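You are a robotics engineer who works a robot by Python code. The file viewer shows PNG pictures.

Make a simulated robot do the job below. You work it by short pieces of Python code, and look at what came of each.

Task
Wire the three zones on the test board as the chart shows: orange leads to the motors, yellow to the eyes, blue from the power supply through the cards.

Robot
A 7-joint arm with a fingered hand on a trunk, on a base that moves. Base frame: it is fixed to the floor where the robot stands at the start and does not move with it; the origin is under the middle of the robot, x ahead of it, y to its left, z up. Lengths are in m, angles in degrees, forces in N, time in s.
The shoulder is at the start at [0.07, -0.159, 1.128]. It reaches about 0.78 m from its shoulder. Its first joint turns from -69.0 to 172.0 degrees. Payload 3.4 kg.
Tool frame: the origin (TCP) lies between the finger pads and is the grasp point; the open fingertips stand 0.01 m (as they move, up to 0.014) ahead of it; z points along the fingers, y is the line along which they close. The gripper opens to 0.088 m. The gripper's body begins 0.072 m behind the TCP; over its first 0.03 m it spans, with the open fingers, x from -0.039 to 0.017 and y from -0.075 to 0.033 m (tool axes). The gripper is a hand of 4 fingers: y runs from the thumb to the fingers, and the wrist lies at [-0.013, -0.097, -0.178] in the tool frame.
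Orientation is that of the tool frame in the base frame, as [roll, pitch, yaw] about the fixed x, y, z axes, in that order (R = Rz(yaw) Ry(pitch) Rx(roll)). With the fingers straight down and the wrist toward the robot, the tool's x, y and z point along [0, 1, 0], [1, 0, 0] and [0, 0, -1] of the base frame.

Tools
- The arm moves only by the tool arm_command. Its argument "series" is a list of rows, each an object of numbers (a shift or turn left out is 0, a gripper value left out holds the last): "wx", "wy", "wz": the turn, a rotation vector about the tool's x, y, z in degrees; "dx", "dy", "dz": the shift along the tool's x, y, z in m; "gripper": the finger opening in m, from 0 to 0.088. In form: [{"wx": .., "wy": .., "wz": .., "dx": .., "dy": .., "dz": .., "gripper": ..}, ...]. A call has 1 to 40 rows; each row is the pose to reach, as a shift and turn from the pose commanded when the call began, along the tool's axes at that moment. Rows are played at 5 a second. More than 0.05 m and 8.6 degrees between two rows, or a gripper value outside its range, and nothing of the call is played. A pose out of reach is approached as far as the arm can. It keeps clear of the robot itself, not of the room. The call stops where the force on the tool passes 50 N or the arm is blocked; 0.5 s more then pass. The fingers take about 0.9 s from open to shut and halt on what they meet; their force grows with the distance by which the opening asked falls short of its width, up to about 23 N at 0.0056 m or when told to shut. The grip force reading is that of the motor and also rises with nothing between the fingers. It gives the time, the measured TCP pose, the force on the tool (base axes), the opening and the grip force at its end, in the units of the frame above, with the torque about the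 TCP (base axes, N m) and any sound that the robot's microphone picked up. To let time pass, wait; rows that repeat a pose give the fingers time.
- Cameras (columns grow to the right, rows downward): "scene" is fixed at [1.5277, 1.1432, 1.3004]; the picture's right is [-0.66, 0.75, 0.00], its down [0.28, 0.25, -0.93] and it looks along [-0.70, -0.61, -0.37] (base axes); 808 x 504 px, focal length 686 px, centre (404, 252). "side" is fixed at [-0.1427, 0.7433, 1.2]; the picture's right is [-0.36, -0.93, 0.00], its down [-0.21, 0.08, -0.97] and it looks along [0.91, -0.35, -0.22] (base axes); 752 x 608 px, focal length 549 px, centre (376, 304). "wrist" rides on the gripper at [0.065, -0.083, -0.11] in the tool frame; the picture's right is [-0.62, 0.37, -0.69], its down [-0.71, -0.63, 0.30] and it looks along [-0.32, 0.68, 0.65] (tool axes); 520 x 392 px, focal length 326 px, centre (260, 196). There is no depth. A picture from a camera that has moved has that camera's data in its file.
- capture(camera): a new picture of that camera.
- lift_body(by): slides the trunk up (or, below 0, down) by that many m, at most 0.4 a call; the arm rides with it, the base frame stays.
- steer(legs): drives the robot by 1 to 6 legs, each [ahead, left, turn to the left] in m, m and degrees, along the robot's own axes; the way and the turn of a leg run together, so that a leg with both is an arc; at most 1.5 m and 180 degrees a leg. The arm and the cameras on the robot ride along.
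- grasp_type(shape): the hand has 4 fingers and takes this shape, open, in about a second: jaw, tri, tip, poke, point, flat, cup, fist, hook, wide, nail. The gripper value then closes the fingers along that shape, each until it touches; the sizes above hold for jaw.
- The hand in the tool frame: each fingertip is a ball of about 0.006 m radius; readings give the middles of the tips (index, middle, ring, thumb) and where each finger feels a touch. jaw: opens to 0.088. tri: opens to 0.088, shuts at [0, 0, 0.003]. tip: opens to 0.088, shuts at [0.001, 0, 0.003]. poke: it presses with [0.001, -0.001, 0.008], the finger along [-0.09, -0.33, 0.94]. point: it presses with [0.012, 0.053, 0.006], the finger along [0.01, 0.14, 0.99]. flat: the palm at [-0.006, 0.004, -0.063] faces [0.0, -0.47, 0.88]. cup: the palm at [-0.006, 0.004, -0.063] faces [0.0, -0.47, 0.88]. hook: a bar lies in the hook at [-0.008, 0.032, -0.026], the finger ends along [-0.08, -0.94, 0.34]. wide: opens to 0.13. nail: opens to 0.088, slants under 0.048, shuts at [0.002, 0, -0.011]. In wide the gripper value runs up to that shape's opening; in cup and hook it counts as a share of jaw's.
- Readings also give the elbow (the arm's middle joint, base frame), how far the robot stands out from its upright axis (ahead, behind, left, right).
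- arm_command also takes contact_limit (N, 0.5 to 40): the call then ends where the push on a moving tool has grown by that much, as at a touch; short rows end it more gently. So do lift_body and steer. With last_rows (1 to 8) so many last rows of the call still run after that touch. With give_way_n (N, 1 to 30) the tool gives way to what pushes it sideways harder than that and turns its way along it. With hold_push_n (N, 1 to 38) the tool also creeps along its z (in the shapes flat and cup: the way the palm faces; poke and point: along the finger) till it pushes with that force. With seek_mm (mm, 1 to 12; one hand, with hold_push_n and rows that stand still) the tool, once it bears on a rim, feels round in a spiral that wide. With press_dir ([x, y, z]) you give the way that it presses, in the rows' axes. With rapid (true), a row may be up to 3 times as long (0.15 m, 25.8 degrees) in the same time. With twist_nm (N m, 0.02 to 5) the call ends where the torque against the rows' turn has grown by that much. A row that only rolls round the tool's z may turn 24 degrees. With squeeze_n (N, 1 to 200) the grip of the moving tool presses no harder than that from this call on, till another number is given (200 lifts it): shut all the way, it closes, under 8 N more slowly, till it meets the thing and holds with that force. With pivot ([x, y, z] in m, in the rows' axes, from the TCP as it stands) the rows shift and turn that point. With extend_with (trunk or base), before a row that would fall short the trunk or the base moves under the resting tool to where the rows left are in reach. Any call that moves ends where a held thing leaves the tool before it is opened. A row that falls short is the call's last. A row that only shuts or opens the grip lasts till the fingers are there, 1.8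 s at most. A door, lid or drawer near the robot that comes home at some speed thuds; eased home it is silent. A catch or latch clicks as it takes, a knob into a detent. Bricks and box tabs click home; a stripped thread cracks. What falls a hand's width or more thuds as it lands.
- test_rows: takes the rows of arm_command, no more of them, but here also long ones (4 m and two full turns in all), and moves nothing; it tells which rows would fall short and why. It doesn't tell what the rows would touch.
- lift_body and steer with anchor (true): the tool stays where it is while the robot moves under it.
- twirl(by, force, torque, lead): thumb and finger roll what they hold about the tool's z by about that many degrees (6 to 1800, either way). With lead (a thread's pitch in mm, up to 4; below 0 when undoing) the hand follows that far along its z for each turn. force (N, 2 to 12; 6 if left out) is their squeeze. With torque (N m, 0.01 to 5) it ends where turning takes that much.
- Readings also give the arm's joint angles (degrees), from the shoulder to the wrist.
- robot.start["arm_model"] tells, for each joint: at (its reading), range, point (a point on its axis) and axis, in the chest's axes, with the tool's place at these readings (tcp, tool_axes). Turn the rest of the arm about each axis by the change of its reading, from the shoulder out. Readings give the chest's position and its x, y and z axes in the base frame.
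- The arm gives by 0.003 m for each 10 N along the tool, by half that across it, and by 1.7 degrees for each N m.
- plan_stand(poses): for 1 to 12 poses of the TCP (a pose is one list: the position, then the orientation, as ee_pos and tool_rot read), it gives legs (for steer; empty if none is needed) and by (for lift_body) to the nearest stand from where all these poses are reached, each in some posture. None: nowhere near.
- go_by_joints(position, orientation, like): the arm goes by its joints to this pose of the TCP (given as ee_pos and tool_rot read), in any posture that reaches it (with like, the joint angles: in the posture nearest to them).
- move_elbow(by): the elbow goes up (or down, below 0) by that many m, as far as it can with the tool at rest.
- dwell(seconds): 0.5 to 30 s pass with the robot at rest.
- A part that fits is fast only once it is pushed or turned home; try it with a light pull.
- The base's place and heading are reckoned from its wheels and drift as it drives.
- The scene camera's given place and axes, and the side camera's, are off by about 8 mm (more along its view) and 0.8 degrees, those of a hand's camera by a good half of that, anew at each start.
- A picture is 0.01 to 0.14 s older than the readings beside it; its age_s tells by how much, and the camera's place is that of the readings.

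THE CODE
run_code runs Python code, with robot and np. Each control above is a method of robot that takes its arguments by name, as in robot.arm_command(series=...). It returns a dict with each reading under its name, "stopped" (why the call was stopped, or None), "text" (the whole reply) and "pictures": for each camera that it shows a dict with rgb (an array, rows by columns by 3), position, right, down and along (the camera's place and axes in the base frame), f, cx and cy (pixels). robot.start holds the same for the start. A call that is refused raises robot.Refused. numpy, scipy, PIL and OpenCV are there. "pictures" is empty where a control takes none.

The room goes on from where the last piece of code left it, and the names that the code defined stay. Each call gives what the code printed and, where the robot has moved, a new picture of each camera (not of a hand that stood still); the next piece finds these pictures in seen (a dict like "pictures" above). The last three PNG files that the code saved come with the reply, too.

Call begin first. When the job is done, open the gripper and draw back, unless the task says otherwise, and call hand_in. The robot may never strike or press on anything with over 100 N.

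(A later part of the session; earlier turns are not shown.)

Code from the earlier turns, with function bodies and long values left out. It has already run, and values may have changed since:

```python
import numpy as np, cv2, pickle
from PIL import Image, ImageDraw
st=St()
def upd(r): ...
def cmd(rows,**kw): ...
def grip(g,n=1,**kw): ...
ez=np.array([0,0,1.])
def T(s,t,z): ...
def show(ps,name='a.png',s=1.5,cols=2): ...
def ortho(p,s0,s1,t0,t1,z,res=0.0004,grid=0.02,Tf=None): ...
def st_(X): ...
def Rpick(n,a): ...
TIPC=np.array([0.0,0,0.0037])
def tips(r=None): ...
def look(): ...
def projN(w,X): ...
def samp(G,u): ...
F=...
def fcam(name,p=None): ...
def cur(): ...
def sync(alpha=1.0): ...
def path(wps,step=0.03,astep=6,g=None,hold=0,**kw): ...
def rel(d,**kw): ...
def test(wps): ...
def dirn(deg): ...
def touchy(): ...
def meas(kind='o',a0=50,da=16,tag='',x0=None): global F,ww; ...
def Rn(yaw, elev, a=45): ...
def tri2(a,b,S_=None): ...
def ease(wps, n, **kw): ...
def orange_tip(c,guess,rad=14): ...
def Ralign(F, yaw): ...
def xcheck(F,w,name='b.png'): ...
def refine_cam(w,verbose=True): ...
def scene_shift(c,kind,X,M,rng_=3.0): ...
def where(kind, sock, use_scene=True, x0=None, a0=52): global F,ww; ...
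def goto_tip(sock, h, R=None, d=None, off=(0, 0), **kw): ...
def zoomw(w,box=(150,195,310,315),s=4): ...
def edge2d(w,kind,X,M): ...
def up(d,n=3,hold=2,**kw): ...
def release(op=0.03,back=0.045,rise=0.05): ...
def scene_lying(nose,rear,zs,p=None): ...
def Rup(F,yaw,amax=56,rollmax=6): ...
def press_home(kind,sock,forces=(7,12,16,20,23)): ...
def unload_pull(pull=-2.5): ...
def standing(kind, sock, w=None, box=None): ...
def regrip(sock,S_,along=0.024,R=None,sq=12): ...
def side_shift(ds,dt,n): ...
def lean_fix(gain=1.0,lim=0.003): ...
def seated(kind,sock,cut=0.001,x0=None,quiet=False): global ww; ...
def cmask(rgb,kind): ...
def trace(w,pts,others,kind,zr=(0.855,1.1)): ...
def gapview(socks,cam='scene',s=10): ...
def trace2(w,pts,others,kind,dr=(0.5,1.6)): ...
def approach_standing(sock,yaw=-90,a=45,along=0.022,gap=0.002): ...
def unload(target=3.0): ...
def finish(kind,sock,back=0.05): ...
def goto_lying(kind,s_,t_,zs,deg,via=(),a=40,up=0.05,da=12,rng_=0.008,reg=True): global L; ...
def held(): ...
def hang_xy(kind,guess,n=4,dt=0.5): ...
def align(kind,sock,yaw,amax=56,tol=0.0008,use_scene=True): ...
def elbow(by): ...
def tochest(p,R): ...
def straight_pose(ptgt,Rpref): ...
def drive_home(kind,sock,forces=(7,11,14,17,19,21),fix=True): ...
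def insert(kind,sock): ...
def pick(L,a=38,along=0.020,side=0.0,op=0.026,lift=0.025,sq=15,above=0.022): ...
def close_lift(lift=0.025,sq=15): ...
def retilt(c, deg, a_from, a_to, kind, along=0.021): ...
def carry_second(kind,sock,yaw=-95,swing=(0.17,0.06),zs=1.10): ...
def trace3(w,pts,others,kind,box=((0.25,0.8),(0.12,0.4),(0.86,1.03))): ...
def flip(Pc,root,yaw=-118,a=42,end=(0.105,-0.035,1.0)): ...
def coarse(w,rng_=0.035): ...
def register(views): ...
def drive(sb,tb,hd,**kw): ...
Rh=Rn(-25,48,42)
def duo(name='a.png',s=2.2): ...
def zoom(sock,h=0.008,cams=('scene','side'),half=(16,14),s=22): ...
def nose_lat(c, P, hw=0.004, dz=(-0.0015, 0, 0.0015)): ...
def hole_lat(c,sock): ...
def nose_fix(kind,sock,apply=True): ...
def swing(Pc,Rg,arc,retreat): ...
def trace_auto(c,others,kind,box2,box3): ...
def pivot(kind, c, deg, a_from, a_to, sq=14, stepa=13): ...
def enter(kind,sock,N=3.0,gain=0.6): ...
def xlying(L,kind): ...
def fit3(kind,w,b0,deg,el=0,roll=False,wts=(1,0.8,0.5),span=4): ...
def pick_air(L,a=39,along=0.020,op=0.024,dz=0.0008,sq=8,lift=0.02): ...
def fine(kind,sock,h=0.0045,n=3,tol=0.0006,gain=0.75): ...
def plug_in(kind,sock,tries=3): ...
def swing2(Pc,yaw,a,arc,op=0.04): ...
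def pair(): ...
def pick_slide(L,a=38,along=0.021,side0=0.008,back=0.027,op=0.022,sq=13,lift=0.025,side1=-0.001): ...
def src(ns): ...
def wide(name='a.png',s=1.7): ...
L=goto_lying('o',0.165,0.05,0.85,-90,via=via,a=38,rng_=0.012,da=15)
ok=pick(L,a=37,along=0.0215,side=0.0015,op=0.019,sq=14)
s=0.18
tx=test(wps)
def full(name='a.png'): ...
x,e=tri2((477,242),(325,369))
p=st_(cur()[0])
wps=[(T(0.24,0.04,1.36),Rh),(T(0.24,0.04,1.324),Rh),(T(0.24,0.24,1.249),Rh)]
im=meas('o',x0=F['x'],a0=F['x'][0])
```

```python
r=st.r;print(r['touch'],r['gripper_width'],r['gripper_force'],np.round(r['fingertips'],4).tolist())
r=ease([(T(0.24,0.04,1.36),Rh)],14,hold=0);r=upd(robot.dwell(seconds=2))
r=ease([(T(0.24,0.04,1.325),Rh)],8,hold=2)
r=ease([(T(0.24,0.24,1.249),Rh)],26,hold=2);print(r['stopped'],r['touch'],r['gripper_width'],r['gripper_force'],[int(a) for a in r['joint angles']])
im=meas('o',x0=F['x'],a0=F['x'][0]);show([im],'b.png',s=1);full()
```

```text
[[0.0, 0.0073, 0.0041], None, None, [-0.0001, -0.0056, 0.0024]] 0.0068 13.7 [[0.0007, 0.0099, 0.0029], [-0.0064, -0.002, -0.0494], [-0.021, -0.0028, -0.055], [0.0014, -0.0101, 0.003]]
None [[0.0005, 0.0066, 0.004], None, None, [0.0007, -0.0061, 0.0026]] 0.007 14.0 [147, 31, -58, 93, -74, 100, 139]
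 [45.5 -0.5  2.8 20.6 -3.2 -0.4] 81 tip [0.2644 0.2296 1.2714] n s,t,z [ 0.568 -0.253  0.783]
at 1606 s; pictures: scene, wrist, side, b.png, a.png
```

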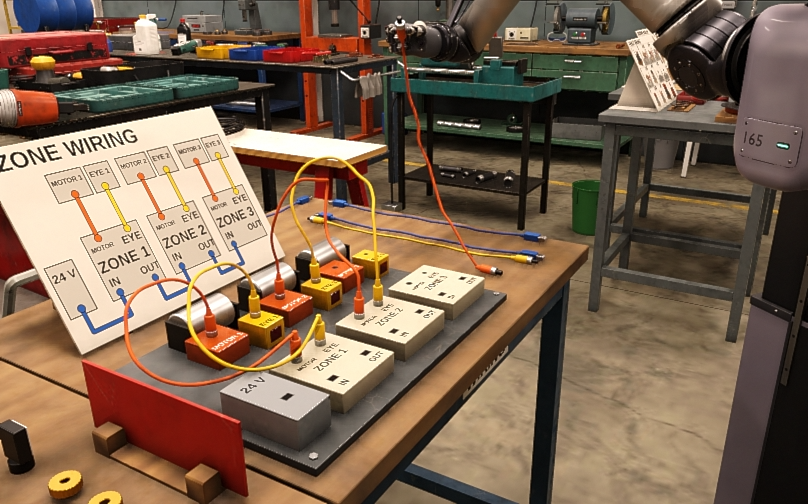

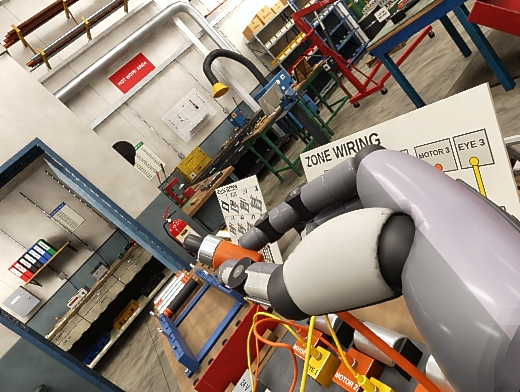

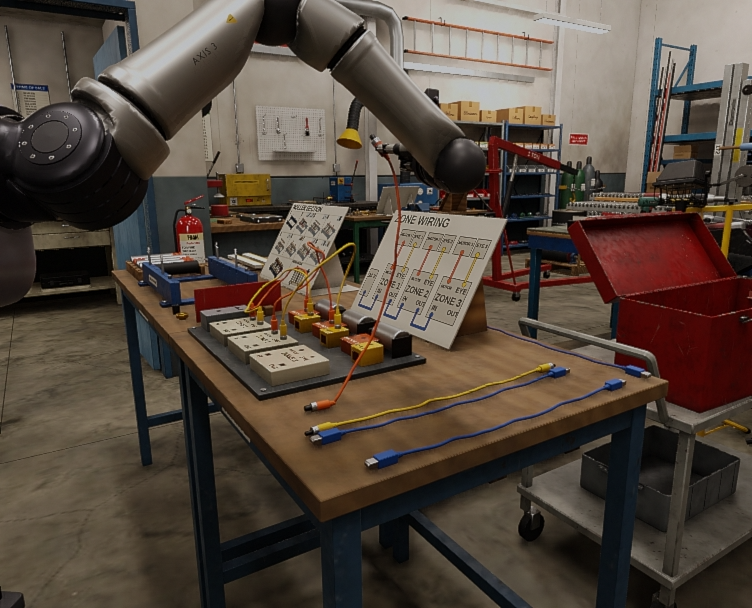

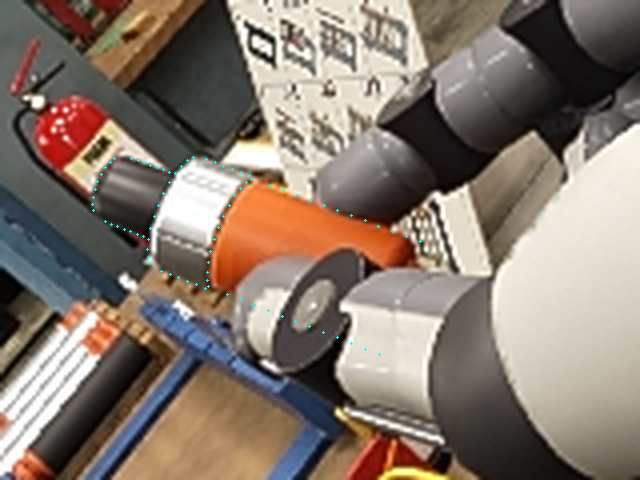

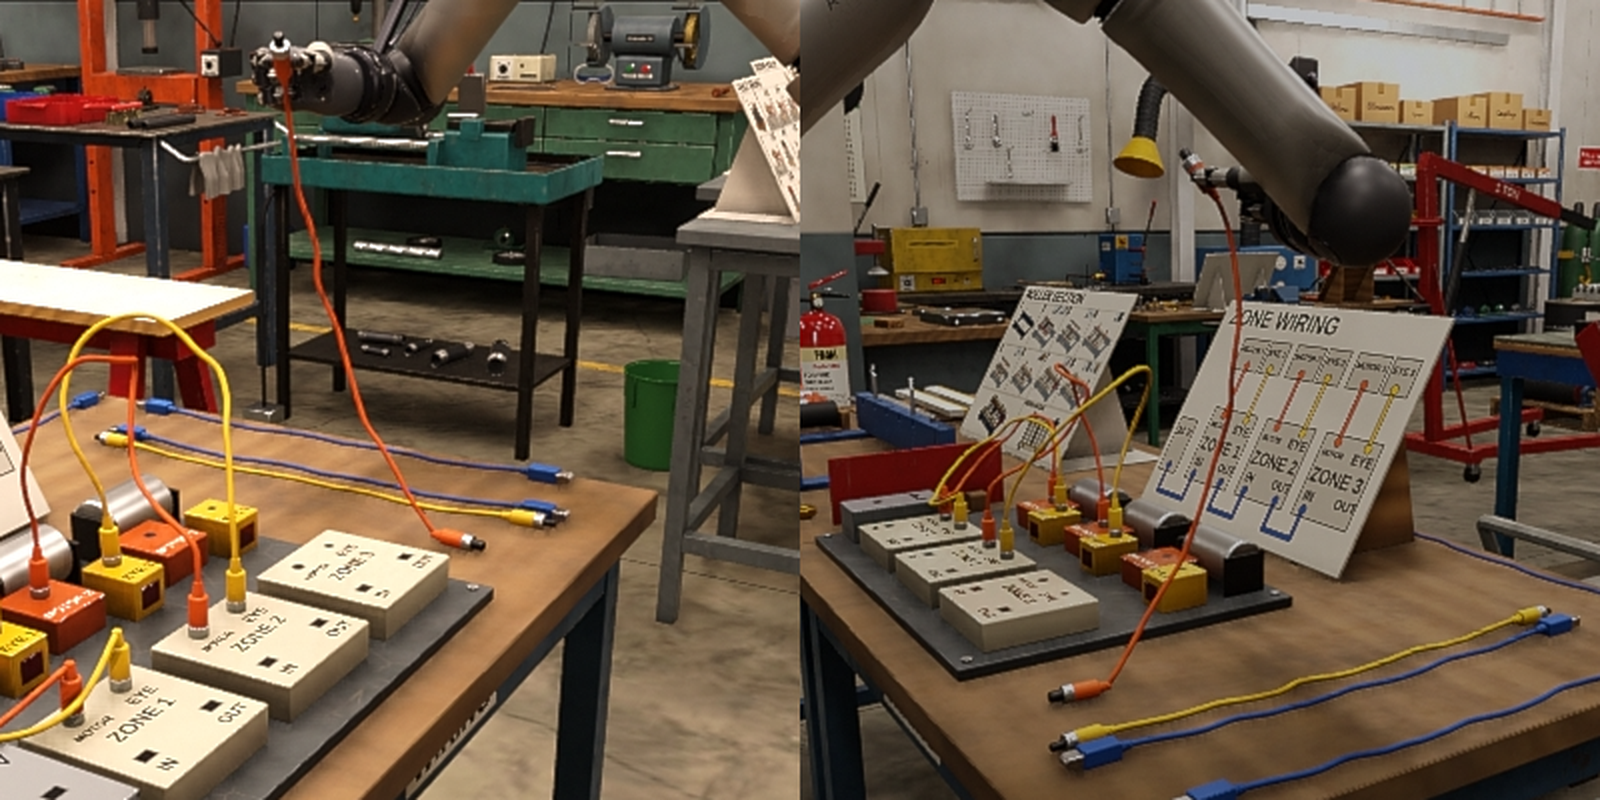

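```python
wps=[(T(0.255,0.27,1.17),Rn(-35,25)),(T(0.27,0.28,1.10),Rn(-46,-2)),(T(0.285,0.28,1.04),Rn(-62,-35)),(T(0.30,0.28,0.995),Rn(-75,-60))];tx=test(wps);print(tx)
if tx=='ok':
    r=ease(wps,36,hold=2);print(r['stopped'],r['touch'],[int(a) for a in r['joint angles']])
    elbow(0.25);sync()
    im=meas('o',x0=F['x'],a0=F['x'][0]);show([im],'b.png',s=1)
duo()
```

```text
ok
!! p [0.7782, 0.4001, 1.003] [179.7, 8.8, 85.6] F [-0.7, 0.5, -0.7] w 0.0 8.7 q [114, 5, -58, 88, -76, 63, 60] STOP:stopped in row 33: the held thing left the tool; the commanded pose is now the measured one {'stopped in row 33': 'the held thing left the tool; the commanded pose is now the measured one'}
Traceback (most recent call last):
  File "code233", line 3, in <module>
    r=ease(wps,36,hold=2);print(r['stopped'],r['touch'],[int(a) for a in r['joint angles']])
                                             ~^^^^^^^^^
KeyError: 'touch'
at 1613 s; pictures: scene, wrist, side
```

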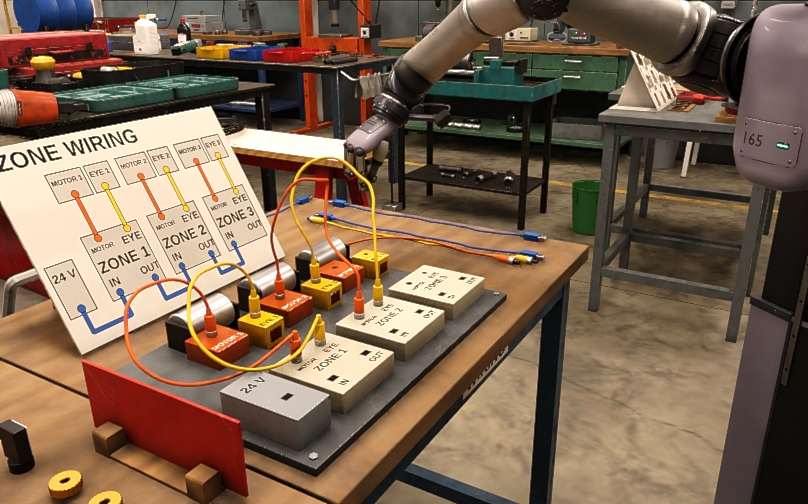

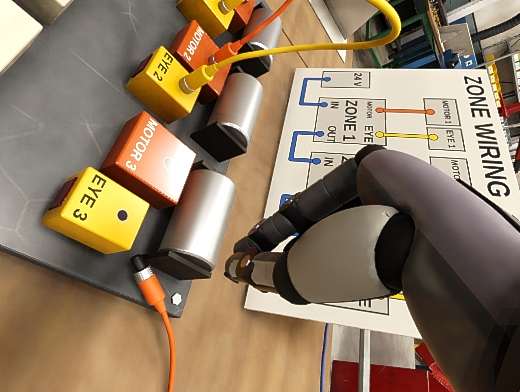

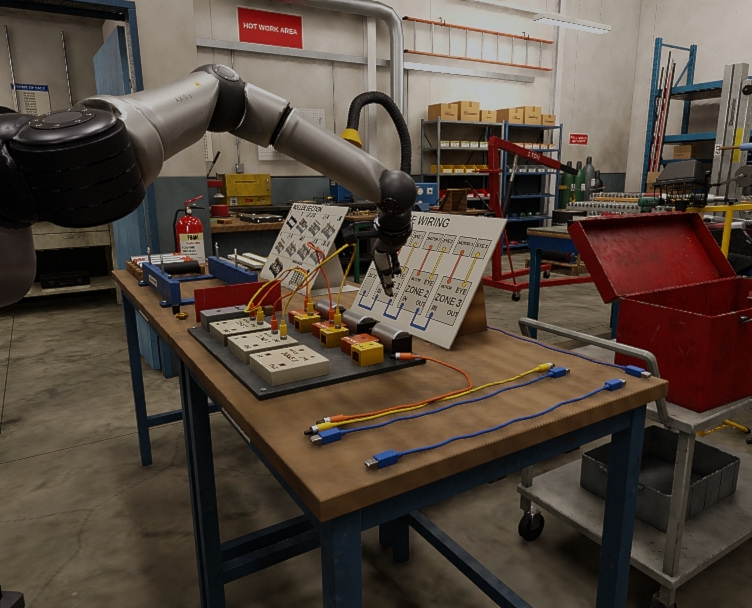

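```python
r=cmd([{'gripper':0.02}]*3);sync()
w=refine_cam(look());sc=fcam('scene');sd=fcam('side')
Image.fromarray(np.hstack([ortho(w,0.2,0.42,0.2,0.42,0.867,res=0.0004),ortho(sd,0.2,0.42,0.2,0.42,0.867,res=0.0004)])).save('a.png')
Image.fromarray(np.hstack([ortho(sd,0.06,0.34,-0.02,0.44,0.857,res=0.0005),ortho(sc,0.06,0.34,-0.02,0.44,0.857,res=0.0005)])).save('b.png')
```

```text
reg ['bM3', 'bE3', 'bE2', 'M3', 'E3'] shift [ 0.  -1.2  0.6] rms 0.75
at 1615 s; pictures: scene, wrist, side, a.png, b.png
```

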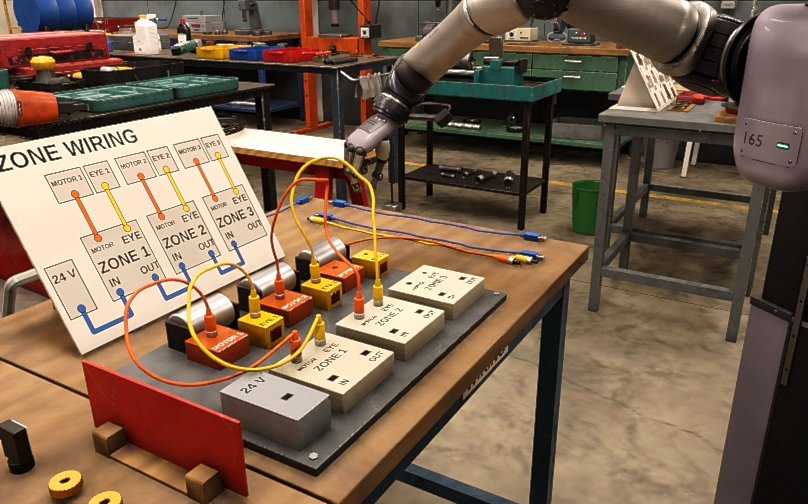

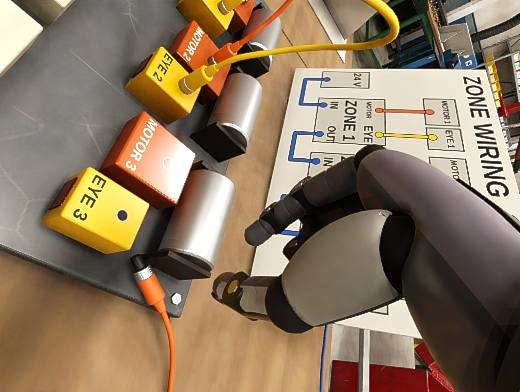

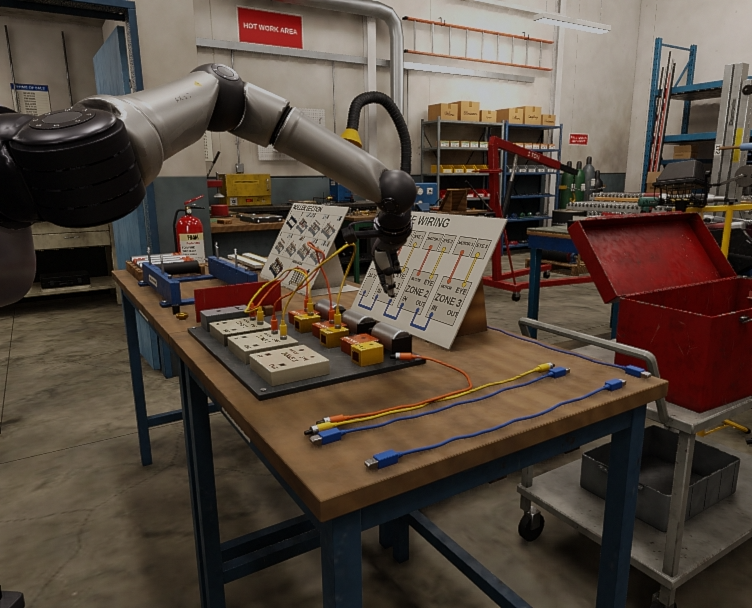

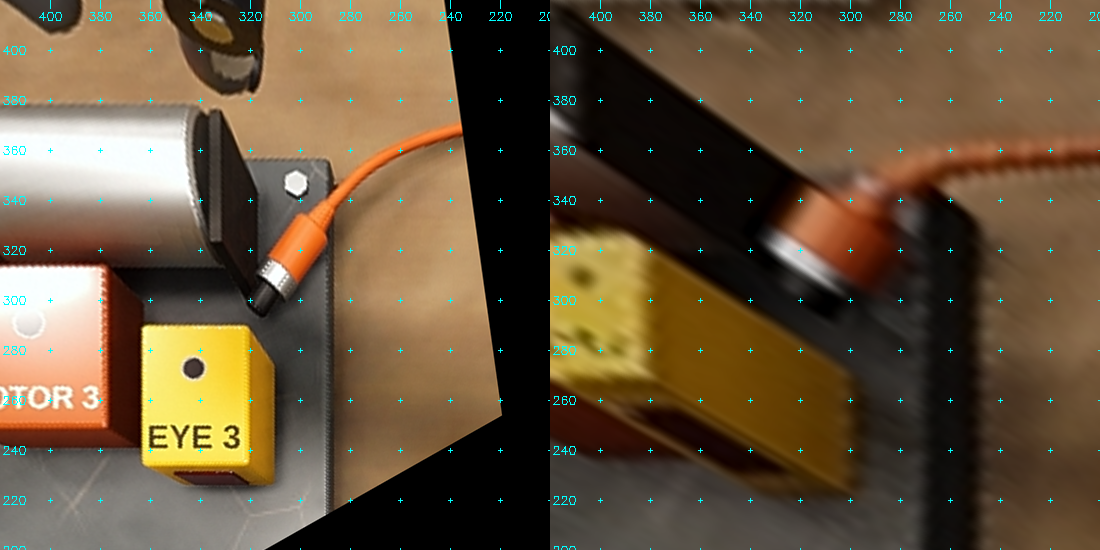

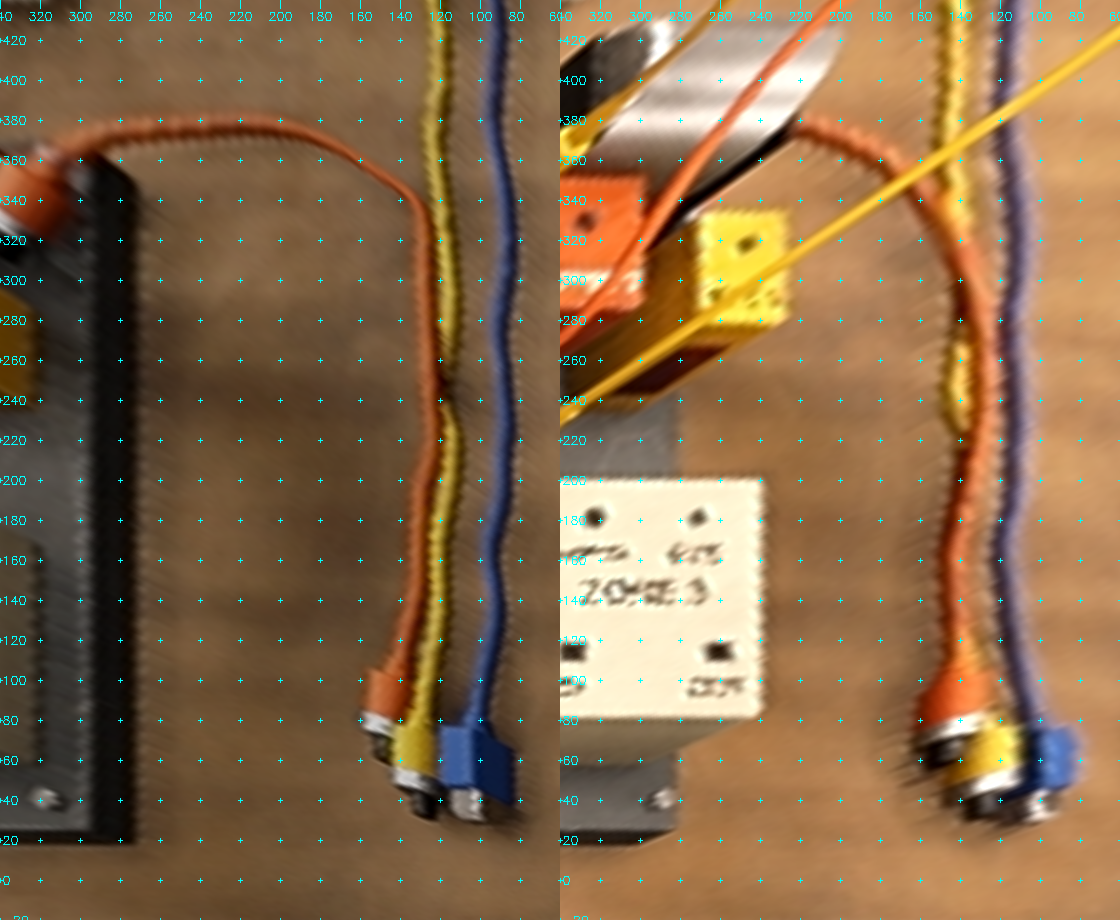

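```python
Rc=Rpick(dirn(-32),85)
wps=[(T(0.27,0.32,0.97),Rpick(dirn(-50),90)),(T(0.255,0.365,0.915),Rc)];tx=test(wps+[(T(0.265,0.358,0.866),Rc),(T(0.225,0.37,0.885),Rc),(T(0.225,0.30,0.885),Rpick(dirn(-70),80)),(T(0.225,0.20,0.875),Rpick(dirn(-90),75))]);print(tx)
w0=w
if tx=='ok':
    r=ease(wps,14,hold=2);w=refine_cam(look())
    Image.fromarray(np.hstack([ortho(w,0.2,0.34,0.28,0.42,0.865,res=0.00025,grid=0.01),ortho(w0,0.2,0.34,0.28,0.42,0.865,res=0.00025,grid=0.01)])).save('a.png')
    print(np.round(tips(),4))
```

```text
ok
no landmarks
[[0.2634 0.378  0.913 ]
 [0.244  0.3684 0.9559]
 [0.2304 0.3722 0.9615]
 [0.2465 0.3501 0.9134]]
at 1619 s; pictures: scene, wrist, side, a.png
```

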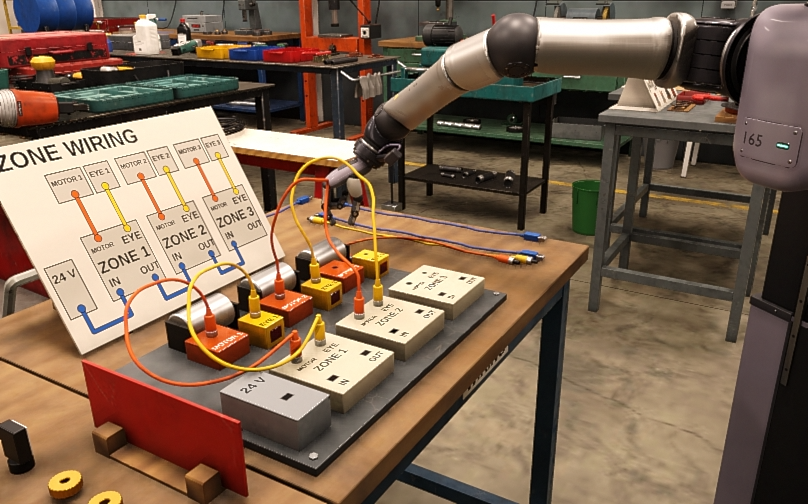

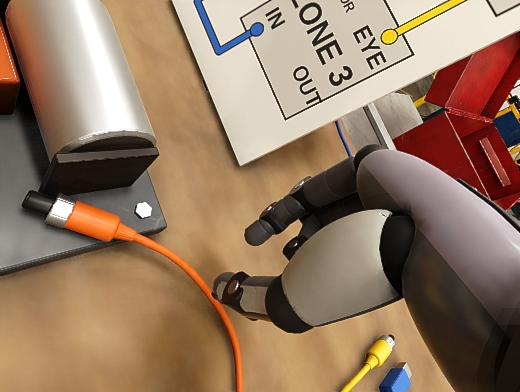

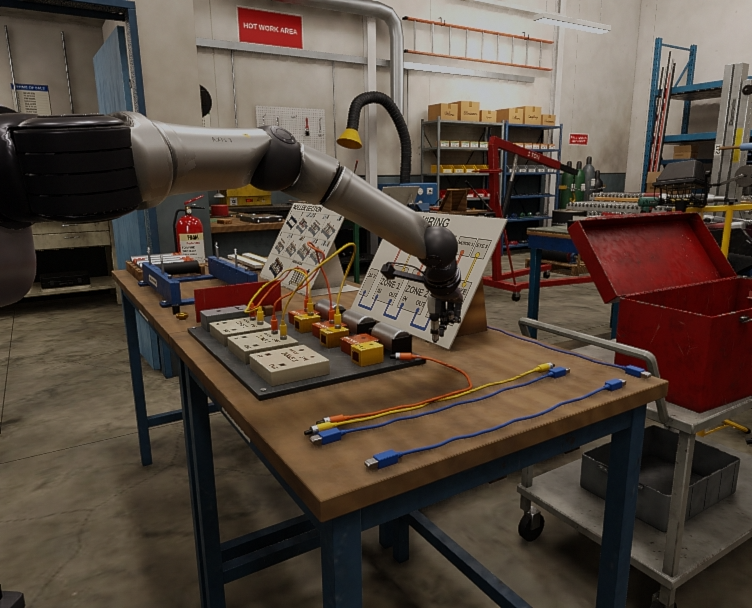

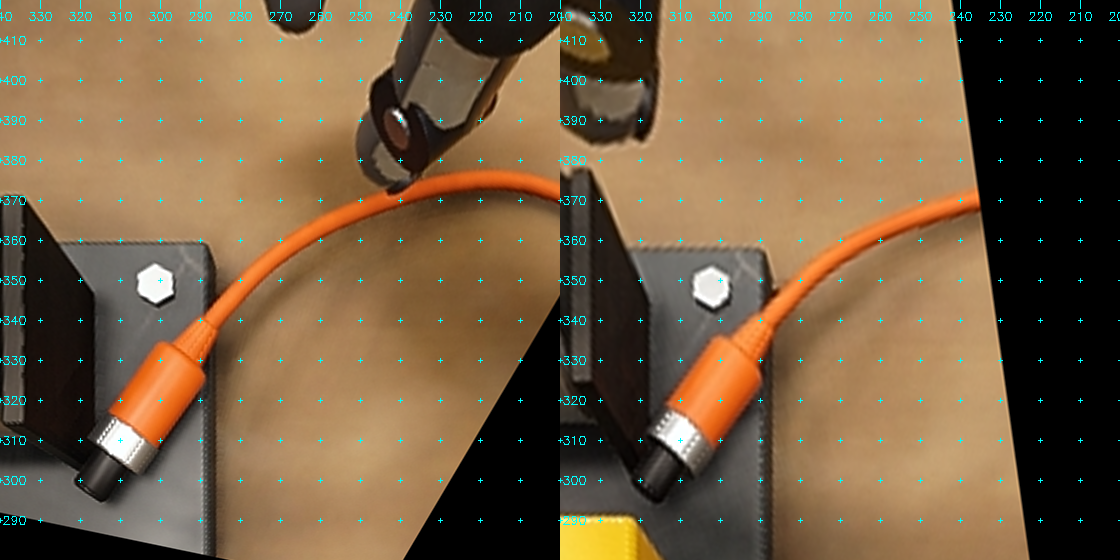

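```python
Rc=Rpick(dirn(-35),85);c=T(0.267,0.360,0.8665)
grip(0.014)
r=path([(c-Rc@TIPC+0.02*ez,Rc)],step=0.012);r=path([(c-Rc@TIPC,Rc)],step=0.005,contact_limit=3,hold=2);print(r['stopped'],np.round(tips()[[0,3]],4))
w=look();ims=[w['rgb']]
r=cmd([{'gripper':0.0}]*5,squeeze_n=6);print(r.get('touch'),r['gripper_width'],r['gripper_force'])
r=rel([0,0,0.008],step=0.004,hold=2);print(r.get('touch'),r['gripper_width'],r['gripper_force'])
ims.append(look()['rgb']);show(ims,s=1.5)
```

```text
None [[0.2729 0.3711 0.8681]
 [0.2569 0.3481 0.8681]]
None 0.0 6.5
None 0.0 6.3
at 1627 s; pictures: scene, wrist, side, a.png
```

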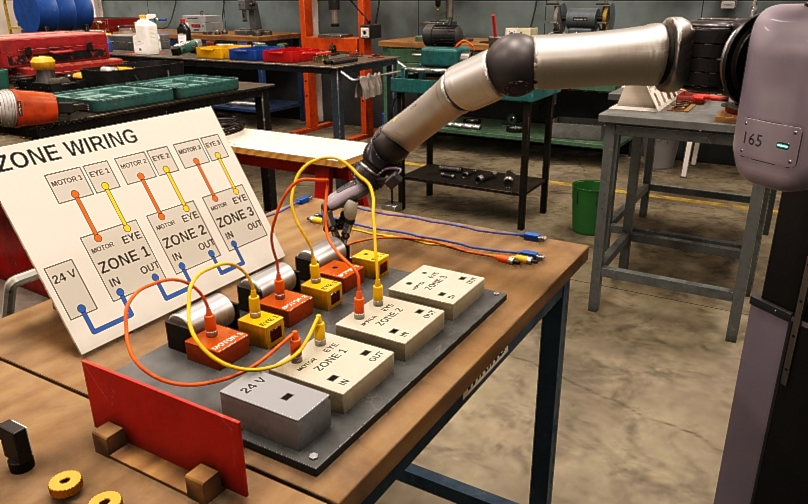

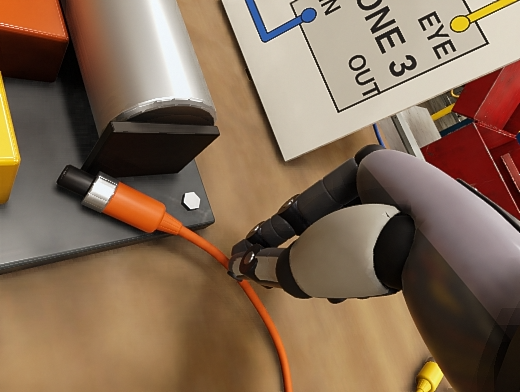

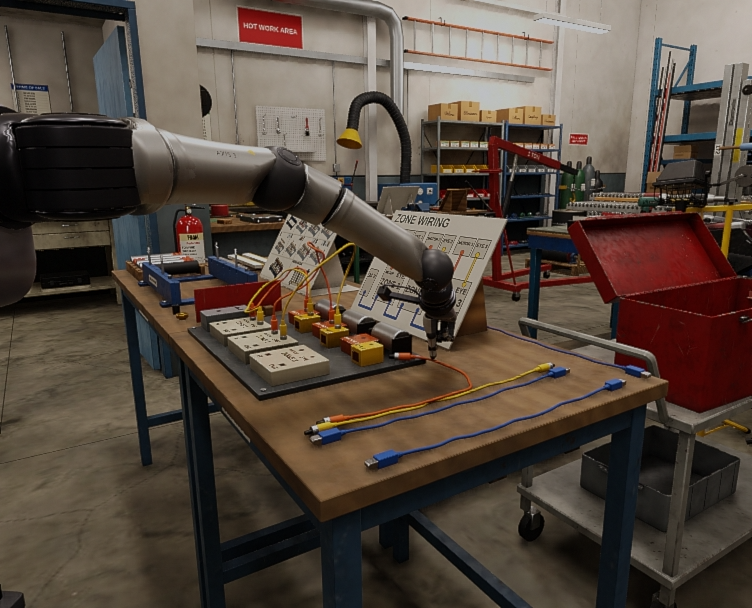

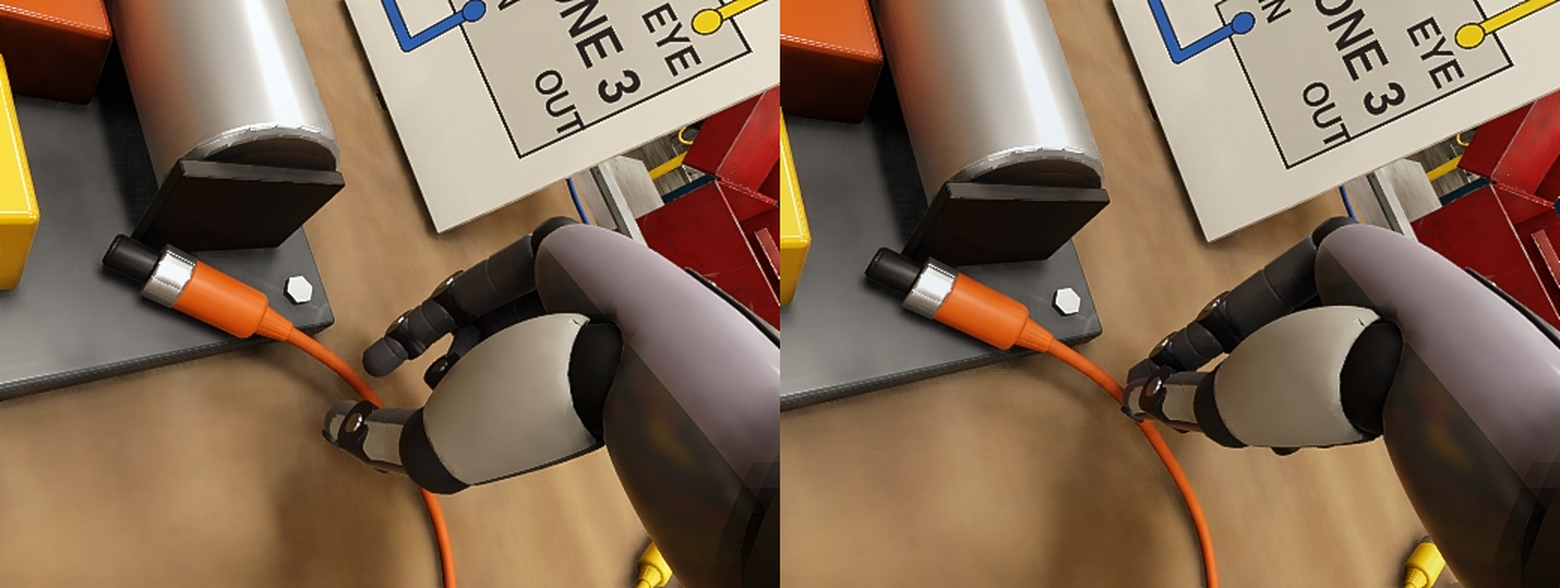

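```python
w1=look();grip(0.014,2)
def cordline(w,z,ss):
    out=[]
    for s_ in ss:
        tt=np.arange(0.33,0.39,0.0002);U=projN(w,np.array([T(s_,t_,z) for t_ in tt]));m=samp(cmask(w['rgb'],'o').astype(np.float32)[...,None],U)[:,0]
        out.append((tt*m).sum()/max(m.sum(),1e-6))
    return np.array(out)
ss=[0.283,0.278,0.273,0.24,0.23]
for z in(0.858,0.861,0.864,0.867,0.870):
    print(z,np.round(cordline(w1,z,ss),4),np.round(cordline(w0,z,ss),4))
```

```text
0.858 [0.3507 0.3556 0.3597 0.3746 0.3768] [0.3514 0.3566 0.3605 0.3745 0.3783]
0.861 [0.3482 0.3531 0.3572 0.3721 0.3744] [0.3488 0.3542 0.3581 0.372  0.3759]
0.864 [0.3458 0.3507 0.3548 0.3697 0.3719] [0.3464 0.3514 0.3556 0.3696 0.3735]
0.867 [0.3435 0.3484 0.3524 0.3672 0.3694] [0.344  0.3485 0.353  0.3672 0.3711]
0.87 [0.3408 0.3459 0.3501 0.365  0.3672] [0.3412 0.346  0.3503 0.3648 0.3687]
at 1631 s; pictures: scene, wrist, side
```

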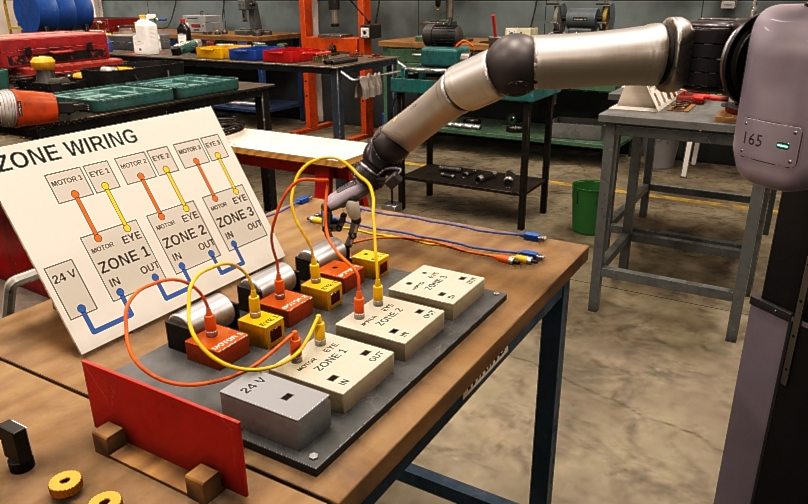

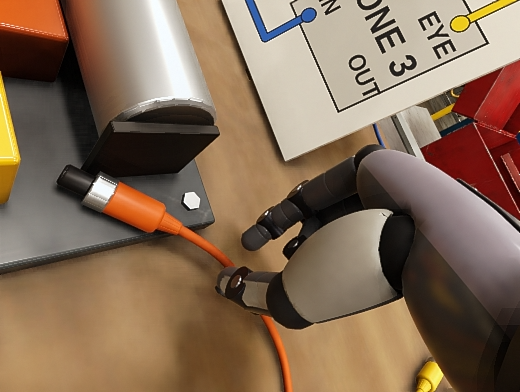

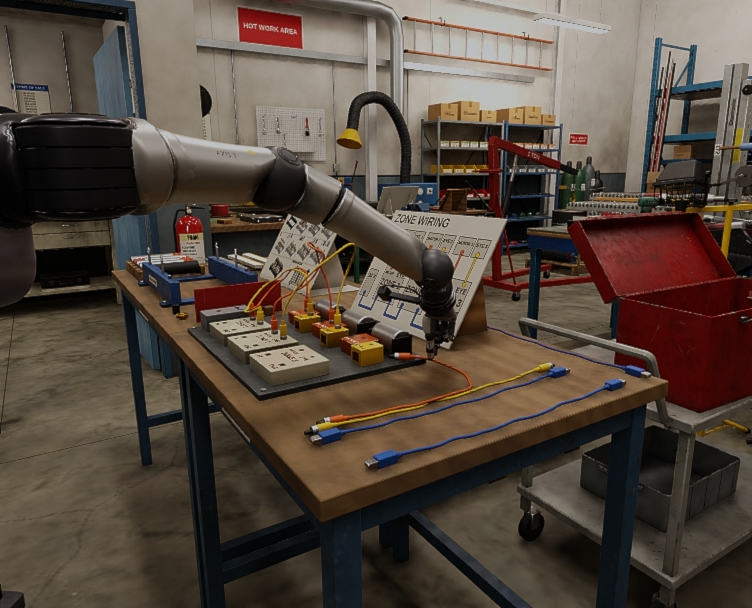

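```python
c=T(0.268,0.360,0.862)
r=path([(c-Rc@TIPC,Rc)],step=0.004,contact_limit=3,hold=2);print(r['stopped'],np.round(tips()[[0,3]],4))
w=look();ims=[w['rgb']]
r=cmd([{'gripper':0.0}]*5,squeeze_n=6);print(r.get('touch'),r['gripper_width'],r['gripper_force'],np.round(tips()[[0,3]],4))
r=rel([0,0,0.010],step=0.004,hold=2);print(r.get('touch'),r['gripper_width'],r['gripper_force'])
ims.append(look()['rgb']);show(ims,s=1.5)
```

```text
None [[0.2751 0.3692 0.8633]
 [0.2598 0.3484 0.8645]]
None 0.0 5.9 [[0.2718 0.364  0.8626]
 [0.2645 0.3545 0.863 ]]
None 0.0 5.9
at 1635 s; pictures: scene, wrist, side, a.png
```

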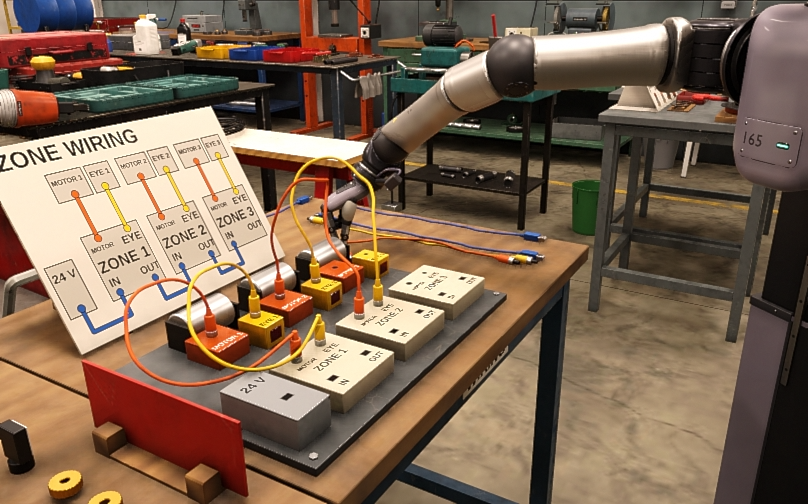

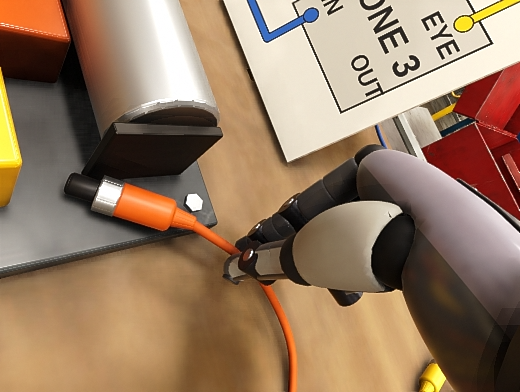

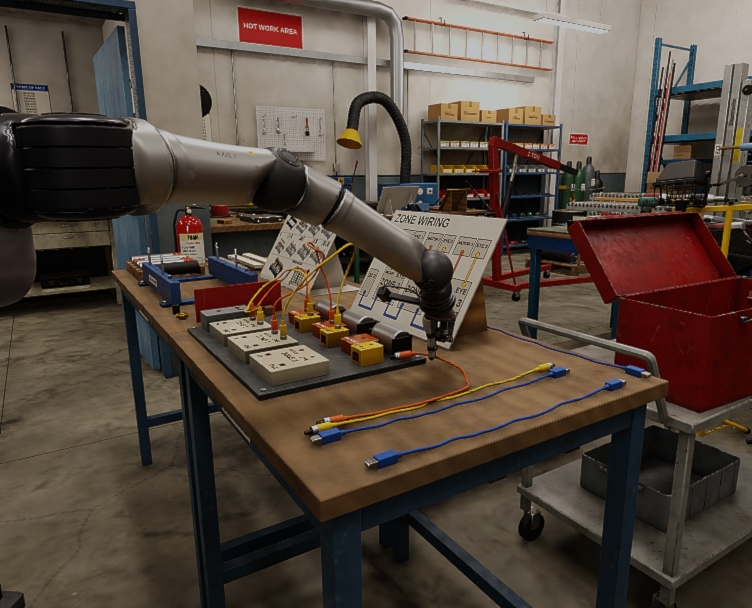

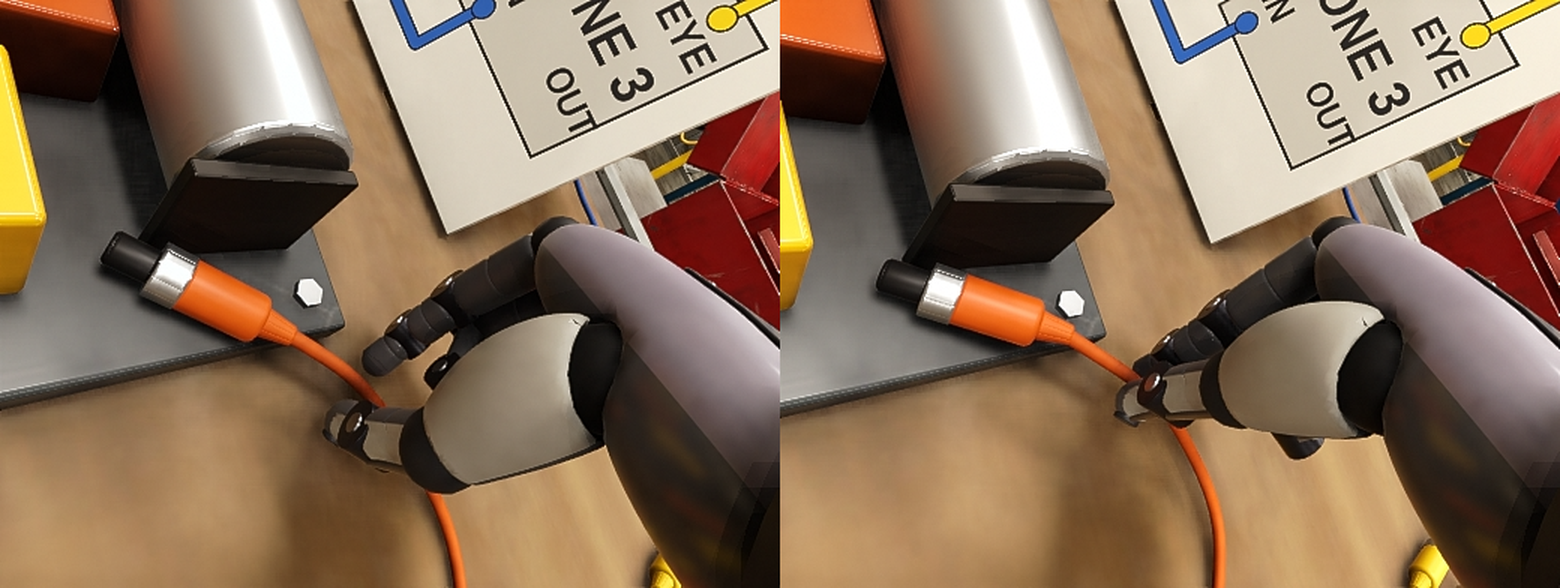

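```python
ims=[]
r=path([(T(0.262,0.361,0.885)-Rc@TIPC,Rc),(T(0.24,0.36,0.89)-Rc@TIPC,Rc)],step=0.006,hold=2);ims.append(look()['rgb']);print(r['stopped'])
R2=Rpick(dirn(-55),85)
r=path([(T(0.215,0.33,0.89)-R2@TIPC,R2)],step=0.006,astep=4,hold=2);ims.append(look()['rgb']);print(r['stopped'])
show(ims,s=1.5)
```

```text
None
None
at 1639 s; pictures: scene, wrist, side, a.png
```

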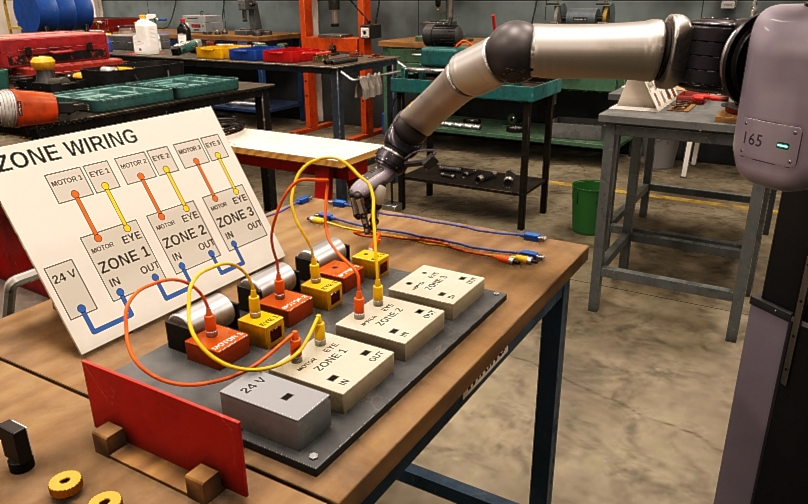

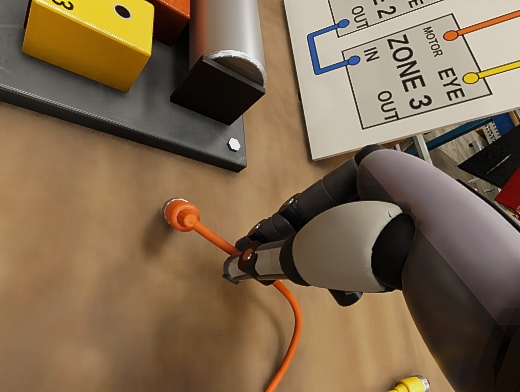

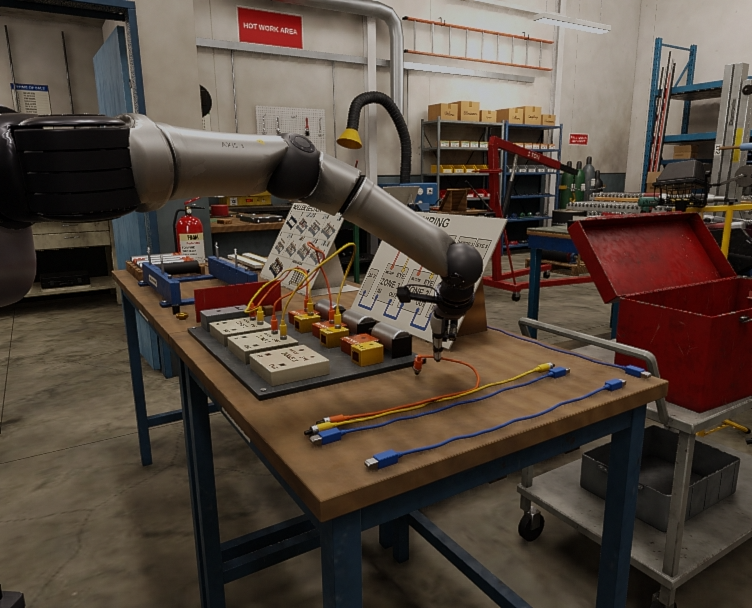

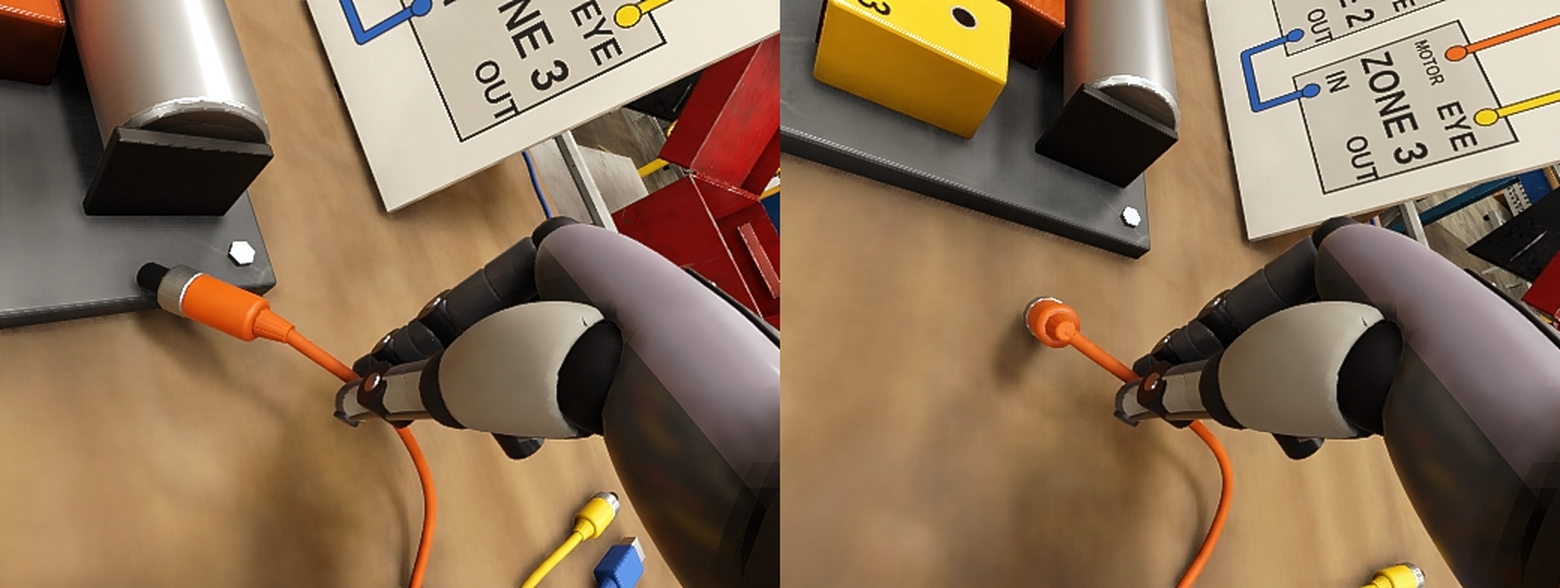

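```python
r=cmd([{'gripper':0.0}]*2,squeeze_n=8)
wps=[(T(0.22,0.29,0.99),Rn(-52,-25)),(T(0.225,0.22,1.13),Rn(-42,10)),(T(0.235,0.14,1.26),Rn(-30,35)),(T(0.235,0.10,1.32),Rh)];tx=test(wps);print(tx)
if tx=='ok':
    r=ease(wps,44,hold=0);print(r['stopped'],[int(a) for a in r['joint angles']]);r=upd(robot.dwell(seconds=3))
full()
```

```text
ok
None [164, 6, -71, 126, -82, 106, 136]
at 1653 s; pictures: scene, wrist, side, a.png
```

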